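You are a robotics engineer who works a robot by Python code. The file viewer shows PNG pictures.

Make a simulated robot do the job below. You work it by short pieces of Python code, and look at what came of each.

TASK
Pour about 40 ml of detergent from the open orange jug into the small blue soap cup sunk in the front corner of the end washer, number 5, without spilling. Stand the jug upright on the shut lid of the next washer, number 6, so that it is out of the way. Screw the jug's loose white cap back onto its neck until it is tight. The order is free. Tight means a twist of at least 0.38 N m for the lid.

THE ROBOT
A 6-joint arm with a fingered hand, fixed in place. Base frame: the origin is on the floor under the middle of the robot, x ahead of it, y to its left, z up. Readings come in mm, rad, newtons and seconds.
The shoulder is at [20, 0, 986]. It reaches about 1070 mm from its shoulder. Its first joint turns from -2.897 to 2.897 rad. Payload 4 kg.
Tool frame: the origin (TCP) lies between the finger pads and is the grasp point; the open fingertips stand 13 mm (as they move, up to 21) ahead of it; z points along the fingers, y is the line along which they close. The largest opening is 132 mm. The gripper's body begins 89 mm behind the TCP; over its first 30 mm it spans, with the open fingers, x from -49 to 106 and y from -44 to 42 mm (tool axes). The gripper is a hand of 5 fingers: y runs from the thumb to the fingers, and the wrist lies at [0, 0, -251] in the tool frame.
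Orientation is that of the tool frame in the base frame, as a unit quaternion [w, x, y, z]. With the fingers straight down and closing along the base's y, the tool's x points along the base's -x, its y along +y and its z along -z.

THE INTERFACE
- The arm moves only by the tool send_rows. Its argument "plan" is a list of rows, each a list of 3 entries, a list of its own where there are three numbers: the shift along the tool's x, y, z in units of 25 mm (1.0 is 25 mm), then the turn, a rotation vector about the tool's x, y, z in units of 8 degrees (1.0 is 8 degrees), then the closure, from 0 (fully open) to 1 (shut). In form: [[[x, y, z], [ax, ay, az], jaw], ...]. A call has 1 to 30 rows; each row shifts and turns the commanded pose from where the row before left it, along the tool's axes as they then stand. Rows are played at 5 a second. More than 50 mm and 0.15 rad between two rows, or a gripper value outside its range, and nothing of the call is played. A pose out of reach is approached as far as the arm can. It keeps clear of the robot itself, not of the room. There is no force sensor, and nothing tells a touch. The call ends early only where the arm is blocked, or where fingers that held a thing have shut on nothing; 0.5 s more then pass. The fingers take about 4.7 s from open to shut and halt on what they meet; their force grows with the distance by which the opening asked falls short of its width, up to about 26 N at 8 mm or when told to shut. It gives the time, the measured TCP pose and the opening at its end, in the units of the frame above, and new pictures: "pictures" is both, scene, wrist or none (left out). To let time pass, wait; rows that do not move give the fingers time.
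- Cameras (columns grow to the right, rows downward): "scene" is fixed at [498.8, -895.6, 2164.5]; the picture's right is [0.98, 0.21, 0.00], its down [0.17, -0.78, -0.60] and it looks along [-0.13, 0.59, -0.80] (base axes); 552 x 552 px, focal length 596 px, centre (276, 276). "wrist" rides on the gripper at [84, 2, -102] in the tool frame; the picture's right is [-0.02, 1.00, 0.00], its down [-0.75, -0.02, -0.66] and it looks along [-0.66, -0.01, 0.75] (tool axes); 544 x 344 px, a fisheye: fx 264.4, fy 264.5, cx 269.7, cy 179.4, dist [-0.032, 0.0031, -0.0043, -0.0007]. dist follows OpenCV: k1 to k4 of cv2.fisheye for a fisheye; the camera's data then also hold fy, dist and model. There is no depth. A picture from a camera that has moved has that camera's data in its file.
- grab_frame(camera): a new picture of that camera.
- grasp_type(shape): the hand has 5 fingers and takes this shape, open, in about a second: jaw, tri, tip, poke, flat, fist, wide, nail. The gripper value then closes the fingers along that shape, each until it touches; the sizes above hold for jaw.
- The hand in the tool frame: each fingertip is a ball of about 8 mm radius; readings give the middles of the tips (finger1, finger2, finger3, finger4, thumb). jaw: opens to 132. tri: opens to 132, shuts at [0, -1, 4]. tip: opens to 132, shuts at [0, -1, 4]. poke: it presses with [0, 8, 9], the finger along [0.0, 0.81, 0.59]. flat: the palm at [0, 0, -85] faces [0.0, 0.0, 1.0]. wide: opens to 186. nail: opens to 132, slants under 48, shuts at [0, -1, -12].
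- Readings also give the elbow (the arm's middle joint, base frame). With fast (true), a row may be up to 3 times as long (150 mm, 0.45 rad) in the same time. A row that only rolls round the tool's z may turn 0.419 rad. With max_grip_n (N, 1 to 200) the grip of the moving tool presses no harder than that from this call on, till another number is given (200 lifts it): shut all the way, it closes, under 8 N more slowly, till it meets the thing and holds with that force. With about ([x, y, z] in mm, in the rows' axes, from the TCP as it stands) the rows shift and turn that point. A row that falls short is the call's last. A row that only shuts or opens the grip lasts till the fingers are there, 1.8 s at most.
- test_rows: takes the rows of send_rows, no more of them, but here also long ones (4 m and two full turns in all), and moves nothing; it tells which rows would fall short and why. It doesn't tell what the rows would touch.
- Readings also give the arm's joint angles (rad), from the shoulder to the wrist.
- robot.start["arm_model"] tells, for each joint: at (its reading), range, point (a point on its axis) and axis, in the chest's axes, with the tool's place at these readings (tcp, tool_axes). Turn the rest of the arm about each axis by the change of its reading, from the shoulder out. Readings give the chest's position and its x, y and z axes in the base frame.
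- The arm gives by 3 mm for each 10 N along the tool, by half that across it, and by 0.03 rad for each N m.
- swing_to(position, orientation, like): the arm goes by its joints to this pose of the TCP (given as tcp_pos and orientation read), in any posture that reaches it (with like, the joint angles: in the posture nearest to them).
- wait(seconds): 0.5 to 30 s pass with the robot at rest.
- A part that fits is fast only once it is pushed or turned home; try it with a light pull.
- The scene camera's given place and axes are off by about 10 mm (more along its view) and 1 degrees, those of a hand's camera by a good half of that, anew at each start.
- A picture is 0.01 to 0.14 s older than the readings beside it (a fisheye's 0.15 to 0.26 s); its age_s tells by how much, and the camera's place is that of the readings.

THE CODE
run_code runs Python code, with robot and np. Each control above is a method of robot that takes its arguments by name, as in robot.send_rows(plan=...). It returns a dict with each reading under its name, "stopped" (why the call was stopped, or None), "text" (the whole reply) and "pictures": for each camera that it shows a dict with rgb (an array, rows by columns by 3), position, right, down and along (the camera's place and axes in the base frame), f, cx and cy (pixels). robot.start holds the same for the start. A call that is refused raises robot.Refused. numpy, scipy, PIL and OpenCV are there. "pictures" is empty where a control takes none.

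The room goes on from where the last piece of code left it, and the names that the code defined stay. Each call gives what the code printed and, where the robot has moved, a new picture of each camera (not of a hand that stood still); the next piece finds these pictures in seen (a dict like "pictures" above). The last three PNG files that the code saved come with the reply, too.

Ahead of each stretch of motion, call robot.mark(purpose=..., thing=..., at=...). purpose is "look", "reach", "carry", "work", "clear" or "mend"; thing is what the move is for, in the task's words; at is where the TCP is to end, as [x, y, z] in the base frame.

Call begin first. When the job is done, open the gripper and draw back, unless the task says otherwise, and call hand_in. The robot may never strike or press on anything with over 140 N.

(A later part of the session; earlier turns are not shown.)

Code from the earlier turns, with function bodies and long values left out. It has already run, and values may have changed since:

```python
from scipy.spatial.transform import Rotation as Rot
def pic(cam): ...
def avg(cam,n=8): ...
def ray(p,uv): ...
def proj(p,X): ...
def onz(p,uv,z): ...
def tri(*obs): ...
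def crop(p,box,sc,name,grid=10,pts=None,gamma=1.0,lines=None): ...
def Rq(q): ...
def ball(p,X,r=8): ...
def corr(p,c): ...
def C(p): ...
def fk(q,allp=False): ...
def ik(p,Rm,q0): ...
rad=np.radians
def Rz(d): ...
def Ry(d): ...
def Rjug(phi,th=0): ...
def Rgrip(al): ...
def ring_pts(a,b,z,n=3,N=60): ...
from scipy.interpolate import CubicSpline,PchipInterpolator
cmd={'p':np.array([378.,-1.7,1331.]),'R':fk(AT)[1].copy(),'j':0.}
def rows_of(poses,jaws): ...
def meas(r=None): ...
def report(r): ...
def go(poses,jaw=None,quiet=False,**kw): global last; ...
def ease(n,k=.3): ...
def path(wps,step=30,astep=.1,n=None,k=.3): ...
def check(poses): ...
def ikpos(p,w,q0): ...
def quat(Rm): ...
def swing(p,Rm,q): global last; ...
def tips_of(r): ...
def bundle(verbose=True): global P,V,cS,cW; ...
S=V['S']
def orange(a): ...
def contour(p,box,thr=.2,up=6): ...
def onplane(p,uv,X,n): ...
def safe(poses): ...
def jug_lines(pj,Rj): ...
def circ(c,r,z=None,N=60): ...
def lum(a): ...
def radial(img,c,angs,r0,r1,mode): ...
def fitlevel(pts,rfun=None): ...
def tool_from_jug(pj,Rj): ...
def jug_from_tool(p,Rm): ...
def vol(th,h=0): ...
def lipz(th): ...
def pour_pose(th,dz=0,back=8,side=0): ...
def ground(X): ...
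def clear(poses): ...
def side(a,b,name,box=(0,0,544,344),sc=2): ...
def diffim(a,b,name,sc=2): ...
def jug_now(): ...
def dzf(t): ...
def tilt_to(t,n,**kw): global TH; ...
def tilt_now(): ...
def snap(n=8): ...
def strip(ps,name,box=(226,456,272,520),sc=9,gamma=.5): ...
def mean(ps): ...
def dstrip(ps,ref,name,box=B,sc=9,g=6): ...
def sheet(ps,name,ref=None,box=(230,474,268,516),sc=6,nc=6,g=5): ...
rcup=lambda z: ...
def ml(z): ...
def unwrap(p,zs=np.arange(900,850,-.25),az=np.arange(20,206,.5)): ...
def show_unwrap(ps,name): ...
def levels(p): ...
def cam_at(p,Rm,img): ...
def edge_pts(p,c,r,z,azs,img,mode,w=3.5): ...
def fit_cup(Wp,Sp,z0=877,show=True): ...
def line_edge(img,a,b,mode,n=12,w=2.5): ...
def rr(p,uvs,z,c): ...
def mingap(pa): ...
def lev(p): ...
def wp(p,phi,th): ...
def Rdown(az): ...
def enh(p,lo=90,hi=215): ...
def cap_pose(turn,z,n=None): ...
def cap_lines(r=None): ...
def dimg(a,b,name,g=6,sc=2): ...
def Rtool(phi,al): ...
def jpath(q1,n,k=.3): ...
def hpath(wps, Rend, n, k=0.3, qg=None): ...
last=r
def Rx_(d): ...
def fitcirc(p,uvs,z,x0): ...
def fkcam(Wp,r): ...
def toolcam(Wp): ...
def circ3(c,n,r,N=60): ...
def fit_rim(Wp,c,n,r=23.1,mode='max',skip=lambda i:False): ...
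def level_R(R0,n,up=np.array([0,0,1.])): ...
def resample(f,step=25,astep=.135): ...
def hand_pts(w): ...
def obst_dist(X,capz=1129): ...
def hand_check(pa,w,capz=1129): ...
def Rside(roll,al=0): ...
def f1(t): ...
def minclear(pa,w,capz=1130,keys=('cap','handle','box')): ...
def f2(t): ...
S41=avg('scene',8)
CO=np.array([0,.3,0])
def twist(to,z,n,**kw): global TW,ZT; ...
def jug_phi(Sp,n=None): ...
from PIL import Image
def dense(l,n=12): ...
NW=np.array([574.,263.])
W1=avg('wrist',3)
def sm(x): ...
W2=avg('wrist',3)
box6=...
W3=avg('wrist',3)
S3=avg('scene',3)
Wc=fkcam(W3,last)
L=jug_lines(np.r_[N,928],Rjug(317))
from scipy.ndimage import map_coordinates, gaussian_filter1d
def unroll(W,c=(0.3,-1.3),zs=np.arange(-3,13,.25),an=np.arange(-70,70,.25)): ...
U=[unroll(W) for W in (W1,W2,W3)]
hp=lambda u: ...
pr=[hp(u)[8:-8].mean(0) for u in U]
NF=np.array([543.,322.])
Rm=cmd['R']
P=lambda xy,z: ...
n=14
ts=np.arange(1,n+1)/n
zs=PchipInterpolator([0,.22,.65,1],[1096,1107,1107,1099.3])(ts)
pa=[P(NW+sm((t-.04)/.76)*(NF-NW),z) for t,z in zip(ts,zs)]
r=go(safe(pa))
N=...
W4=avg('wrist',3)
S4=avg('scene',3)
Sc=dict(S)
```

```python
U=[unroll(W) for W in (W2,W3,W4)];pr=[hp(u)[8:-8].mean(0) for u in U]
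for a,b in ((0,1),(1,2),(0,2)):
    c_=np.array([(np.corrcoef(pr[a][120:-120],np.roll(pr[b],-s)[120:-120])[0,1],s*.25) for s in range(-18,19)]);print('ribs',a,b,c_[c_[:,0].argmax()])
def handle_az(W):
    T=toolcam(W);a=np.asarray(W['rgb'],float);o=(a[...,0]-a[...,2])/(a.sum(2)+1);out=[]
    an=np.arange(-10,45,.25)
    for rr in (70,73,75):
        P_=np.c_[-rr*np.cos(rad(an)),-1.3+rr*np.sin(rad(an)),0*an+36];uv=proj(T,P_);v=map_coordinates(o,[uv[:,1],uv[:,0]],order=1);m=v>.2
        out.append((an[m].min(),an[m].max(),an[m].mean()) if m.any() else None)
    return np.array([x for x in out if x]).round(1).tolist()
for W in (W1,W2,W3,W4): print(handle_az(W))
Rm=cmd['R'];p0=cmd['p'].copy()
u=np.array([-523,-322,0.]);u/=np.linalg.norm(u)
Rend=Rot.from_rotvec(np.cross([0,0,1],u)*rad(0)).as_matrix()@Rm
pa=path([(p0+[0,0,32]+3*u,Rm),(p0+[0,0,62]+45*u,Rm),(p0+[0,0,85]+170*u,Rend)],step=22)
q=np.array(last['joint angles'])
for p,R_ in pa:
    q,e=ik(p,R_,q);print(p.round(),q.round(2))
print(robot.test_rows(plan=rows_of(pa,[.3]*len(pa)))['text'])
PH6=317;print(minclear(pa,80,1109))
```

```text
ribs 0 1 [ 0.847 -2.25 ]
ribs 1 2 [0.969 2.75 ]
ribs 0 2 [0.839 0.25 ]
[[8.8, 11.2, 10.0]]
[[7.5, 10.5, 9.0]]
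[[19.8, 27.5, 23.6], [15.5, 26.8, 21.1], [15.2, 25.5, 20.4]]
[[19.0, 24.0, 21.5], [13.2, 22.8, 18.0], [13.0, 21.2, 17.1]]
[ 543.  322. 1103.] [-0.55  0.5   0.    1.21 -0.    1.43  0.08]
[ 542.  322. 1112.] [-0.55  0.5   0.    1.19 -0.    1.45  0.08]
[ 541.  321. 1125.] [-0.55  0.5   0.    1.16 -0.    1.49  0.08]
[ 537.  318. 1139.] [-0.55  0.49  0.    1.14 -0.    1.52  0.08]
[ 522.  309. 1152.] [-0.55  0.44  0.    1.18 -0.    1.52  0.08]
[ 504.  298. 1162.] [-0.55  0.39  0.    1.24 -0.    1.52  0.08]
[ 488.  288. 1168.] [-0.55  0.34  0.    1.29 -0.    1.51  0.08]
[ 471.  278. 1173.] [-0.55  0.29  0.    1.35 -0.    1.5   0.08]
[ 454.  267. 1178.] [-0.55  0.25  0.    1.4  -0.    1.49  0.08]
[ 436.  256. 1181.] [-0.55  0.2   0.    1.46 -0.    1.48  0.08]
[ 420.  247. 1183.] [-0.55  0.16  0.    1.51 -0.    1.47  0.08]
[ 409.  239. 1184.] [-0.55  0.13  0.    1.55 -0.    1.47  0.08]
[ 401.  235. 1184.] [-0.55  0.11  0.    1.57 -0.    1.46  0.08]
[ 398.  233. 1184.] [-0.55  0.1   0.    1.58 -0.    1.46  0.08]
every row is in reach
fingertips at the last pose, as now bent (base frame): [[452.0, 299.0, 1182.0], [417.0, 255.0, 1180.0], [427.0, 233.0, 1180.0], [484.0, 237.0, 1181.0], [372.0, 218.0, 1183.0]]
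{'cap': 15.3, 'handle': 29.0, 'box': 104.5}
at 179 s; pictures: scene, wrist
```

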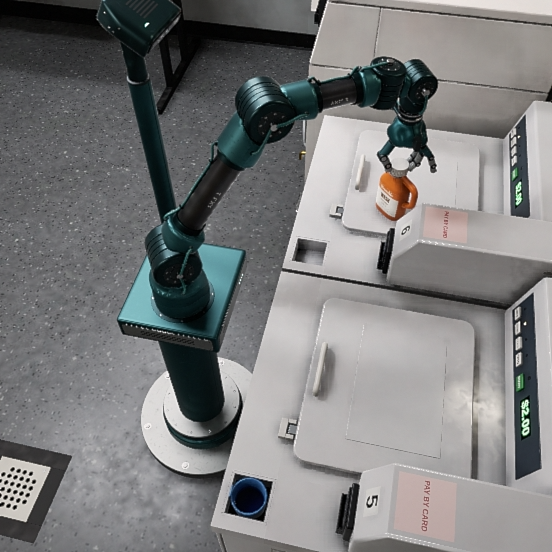

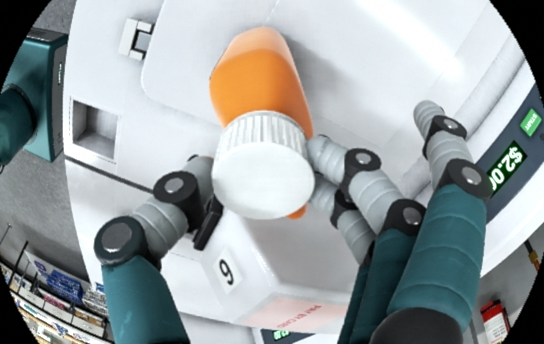

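```python
robot.mark(purpose='clear',thing='the capped orange jug on the lid of washer 6',at=[398,233,1184])
hold=[(p0.copy(),Rm)]
jw=np.r_[.43,np.linspace(.40,0,len(pa))]
r=go(safe(hold+pa),jw); print(r['fingertips'])
W5=avg('wrist',4);S5=avg('scene',6)
Image.fromarray(np.clip(S5['rgb'],0,255).astype(np.uint8)).resize((1104,1104),Image.LANCZOS).save('s.png')
side(S4,S5,'b.png',(365,140,425,230),8)
side(S41,S5,'c.png',(205,455,290,545),6)
print(levels(S5))
```

```text
t 184.3 stop None tcp [ 397.6  232.2 1186.4] err [-0.4 -0.5  2.1] fkerr [ 0.3 -0.7  0.9] rot [ 0.003 -0.002  0.001] fkrot [0.0034, -0.001, -0.0012] w 131.6 q [-0.552, 0.099, 0.0, 1.578, 0.007, 1.468, 0.068]
[[35.3, 102.4, -12.0], [12.1, 73.5, 5.0], [-11.5, 74.1, 4.4], [-35.7, 102.3, -12.0], [0.2, -76.1, 2.9]]
[890.45 888.73 884.11 883.95]
at 184 s; pictures: scene, wrist, s.png, b.png, c.png
```

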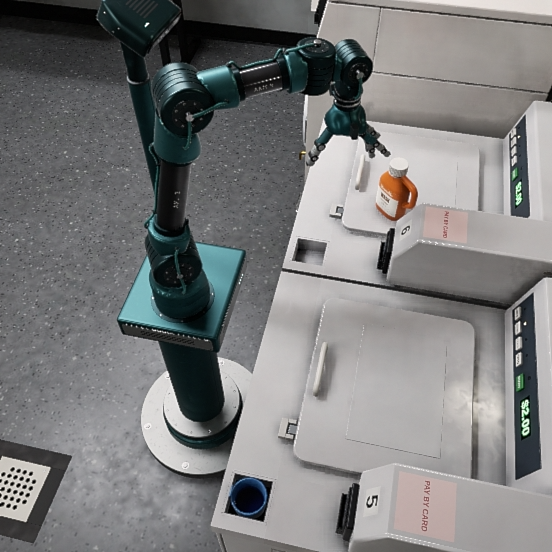

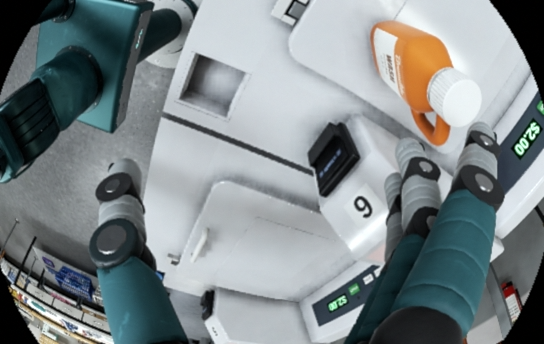

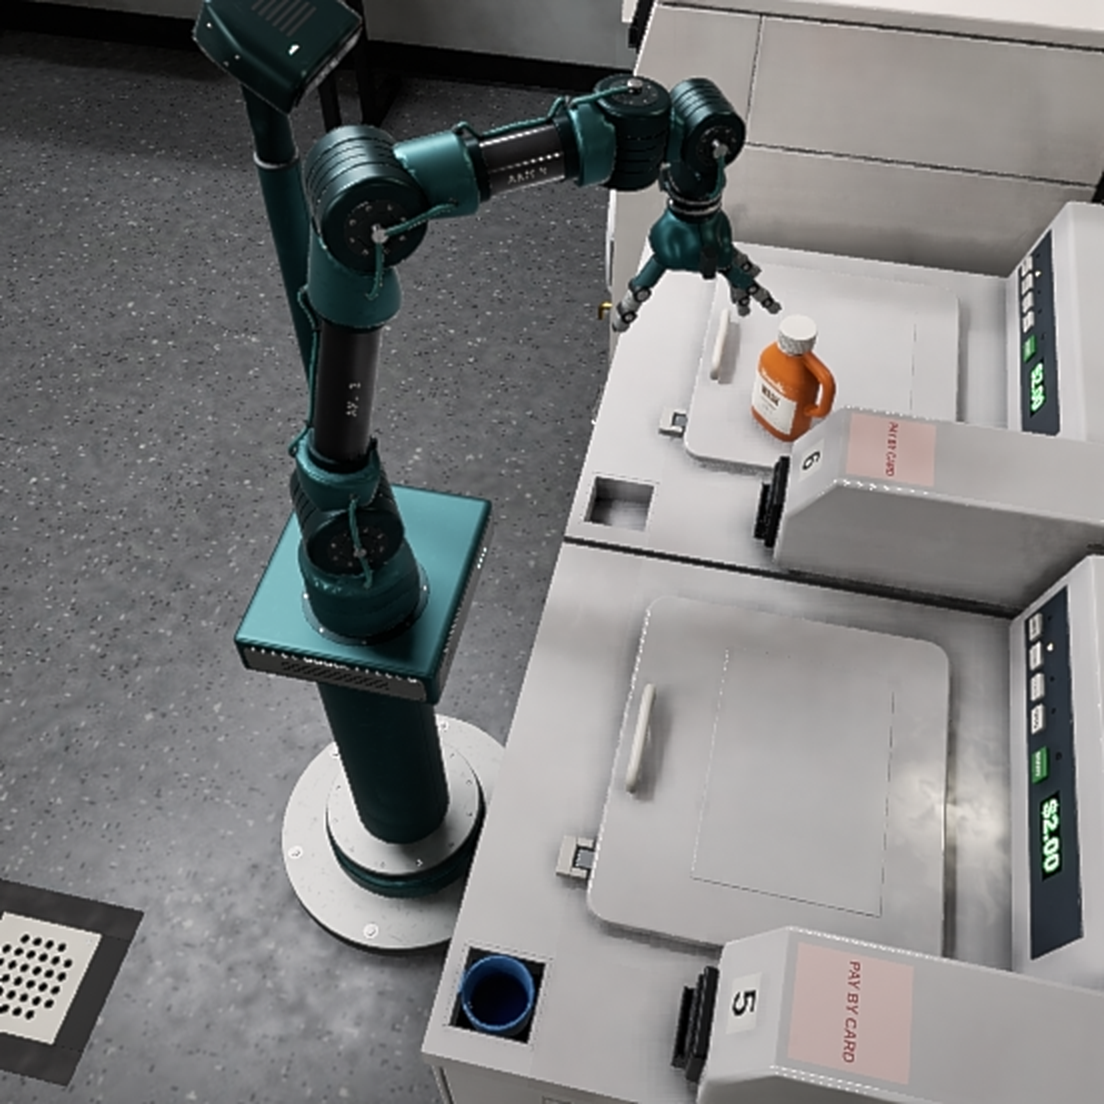

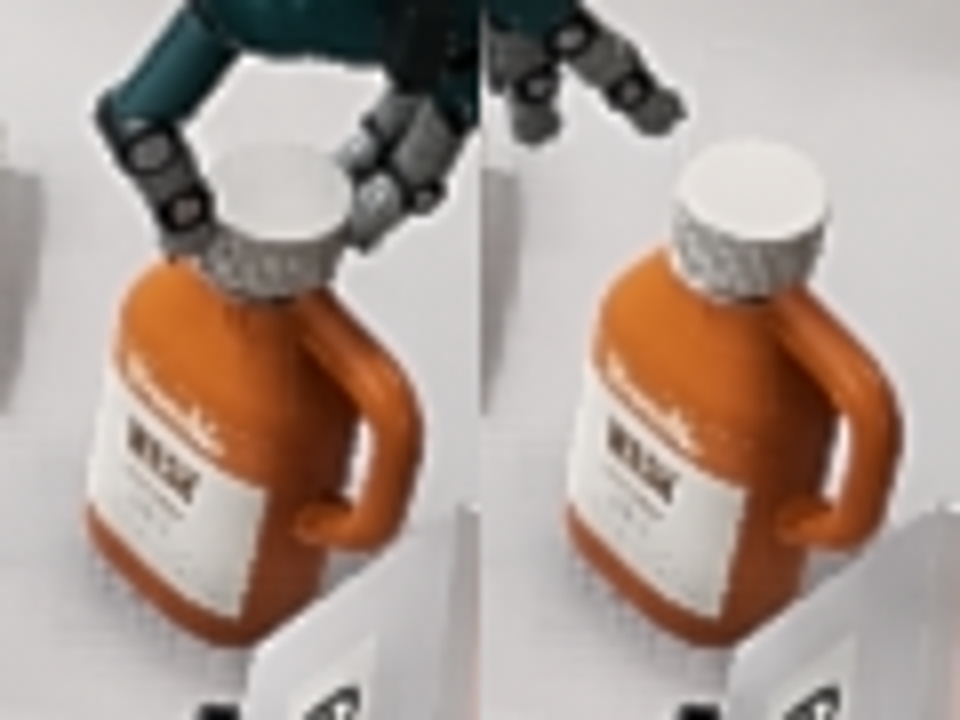

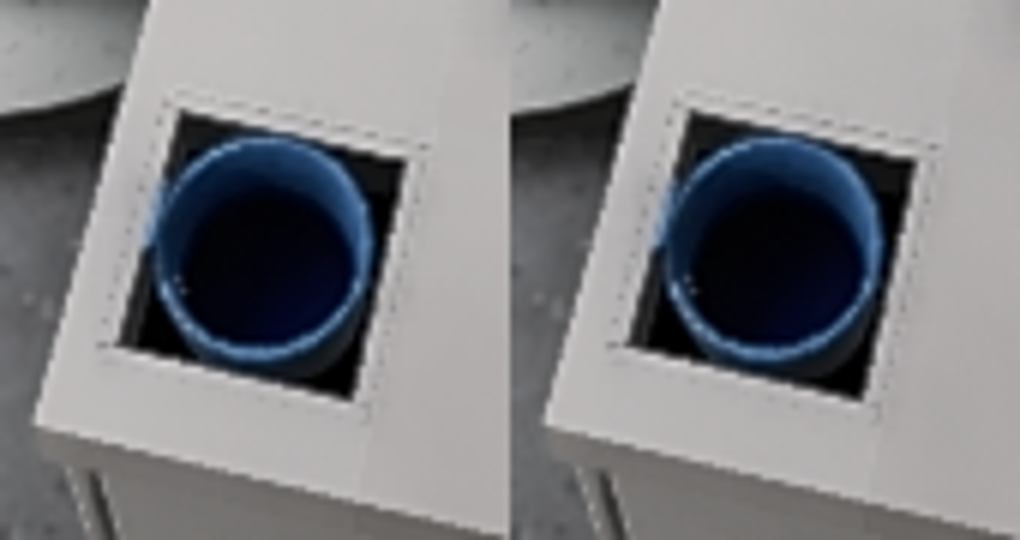

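Request:
hand_in()

```text
Handed in.
```

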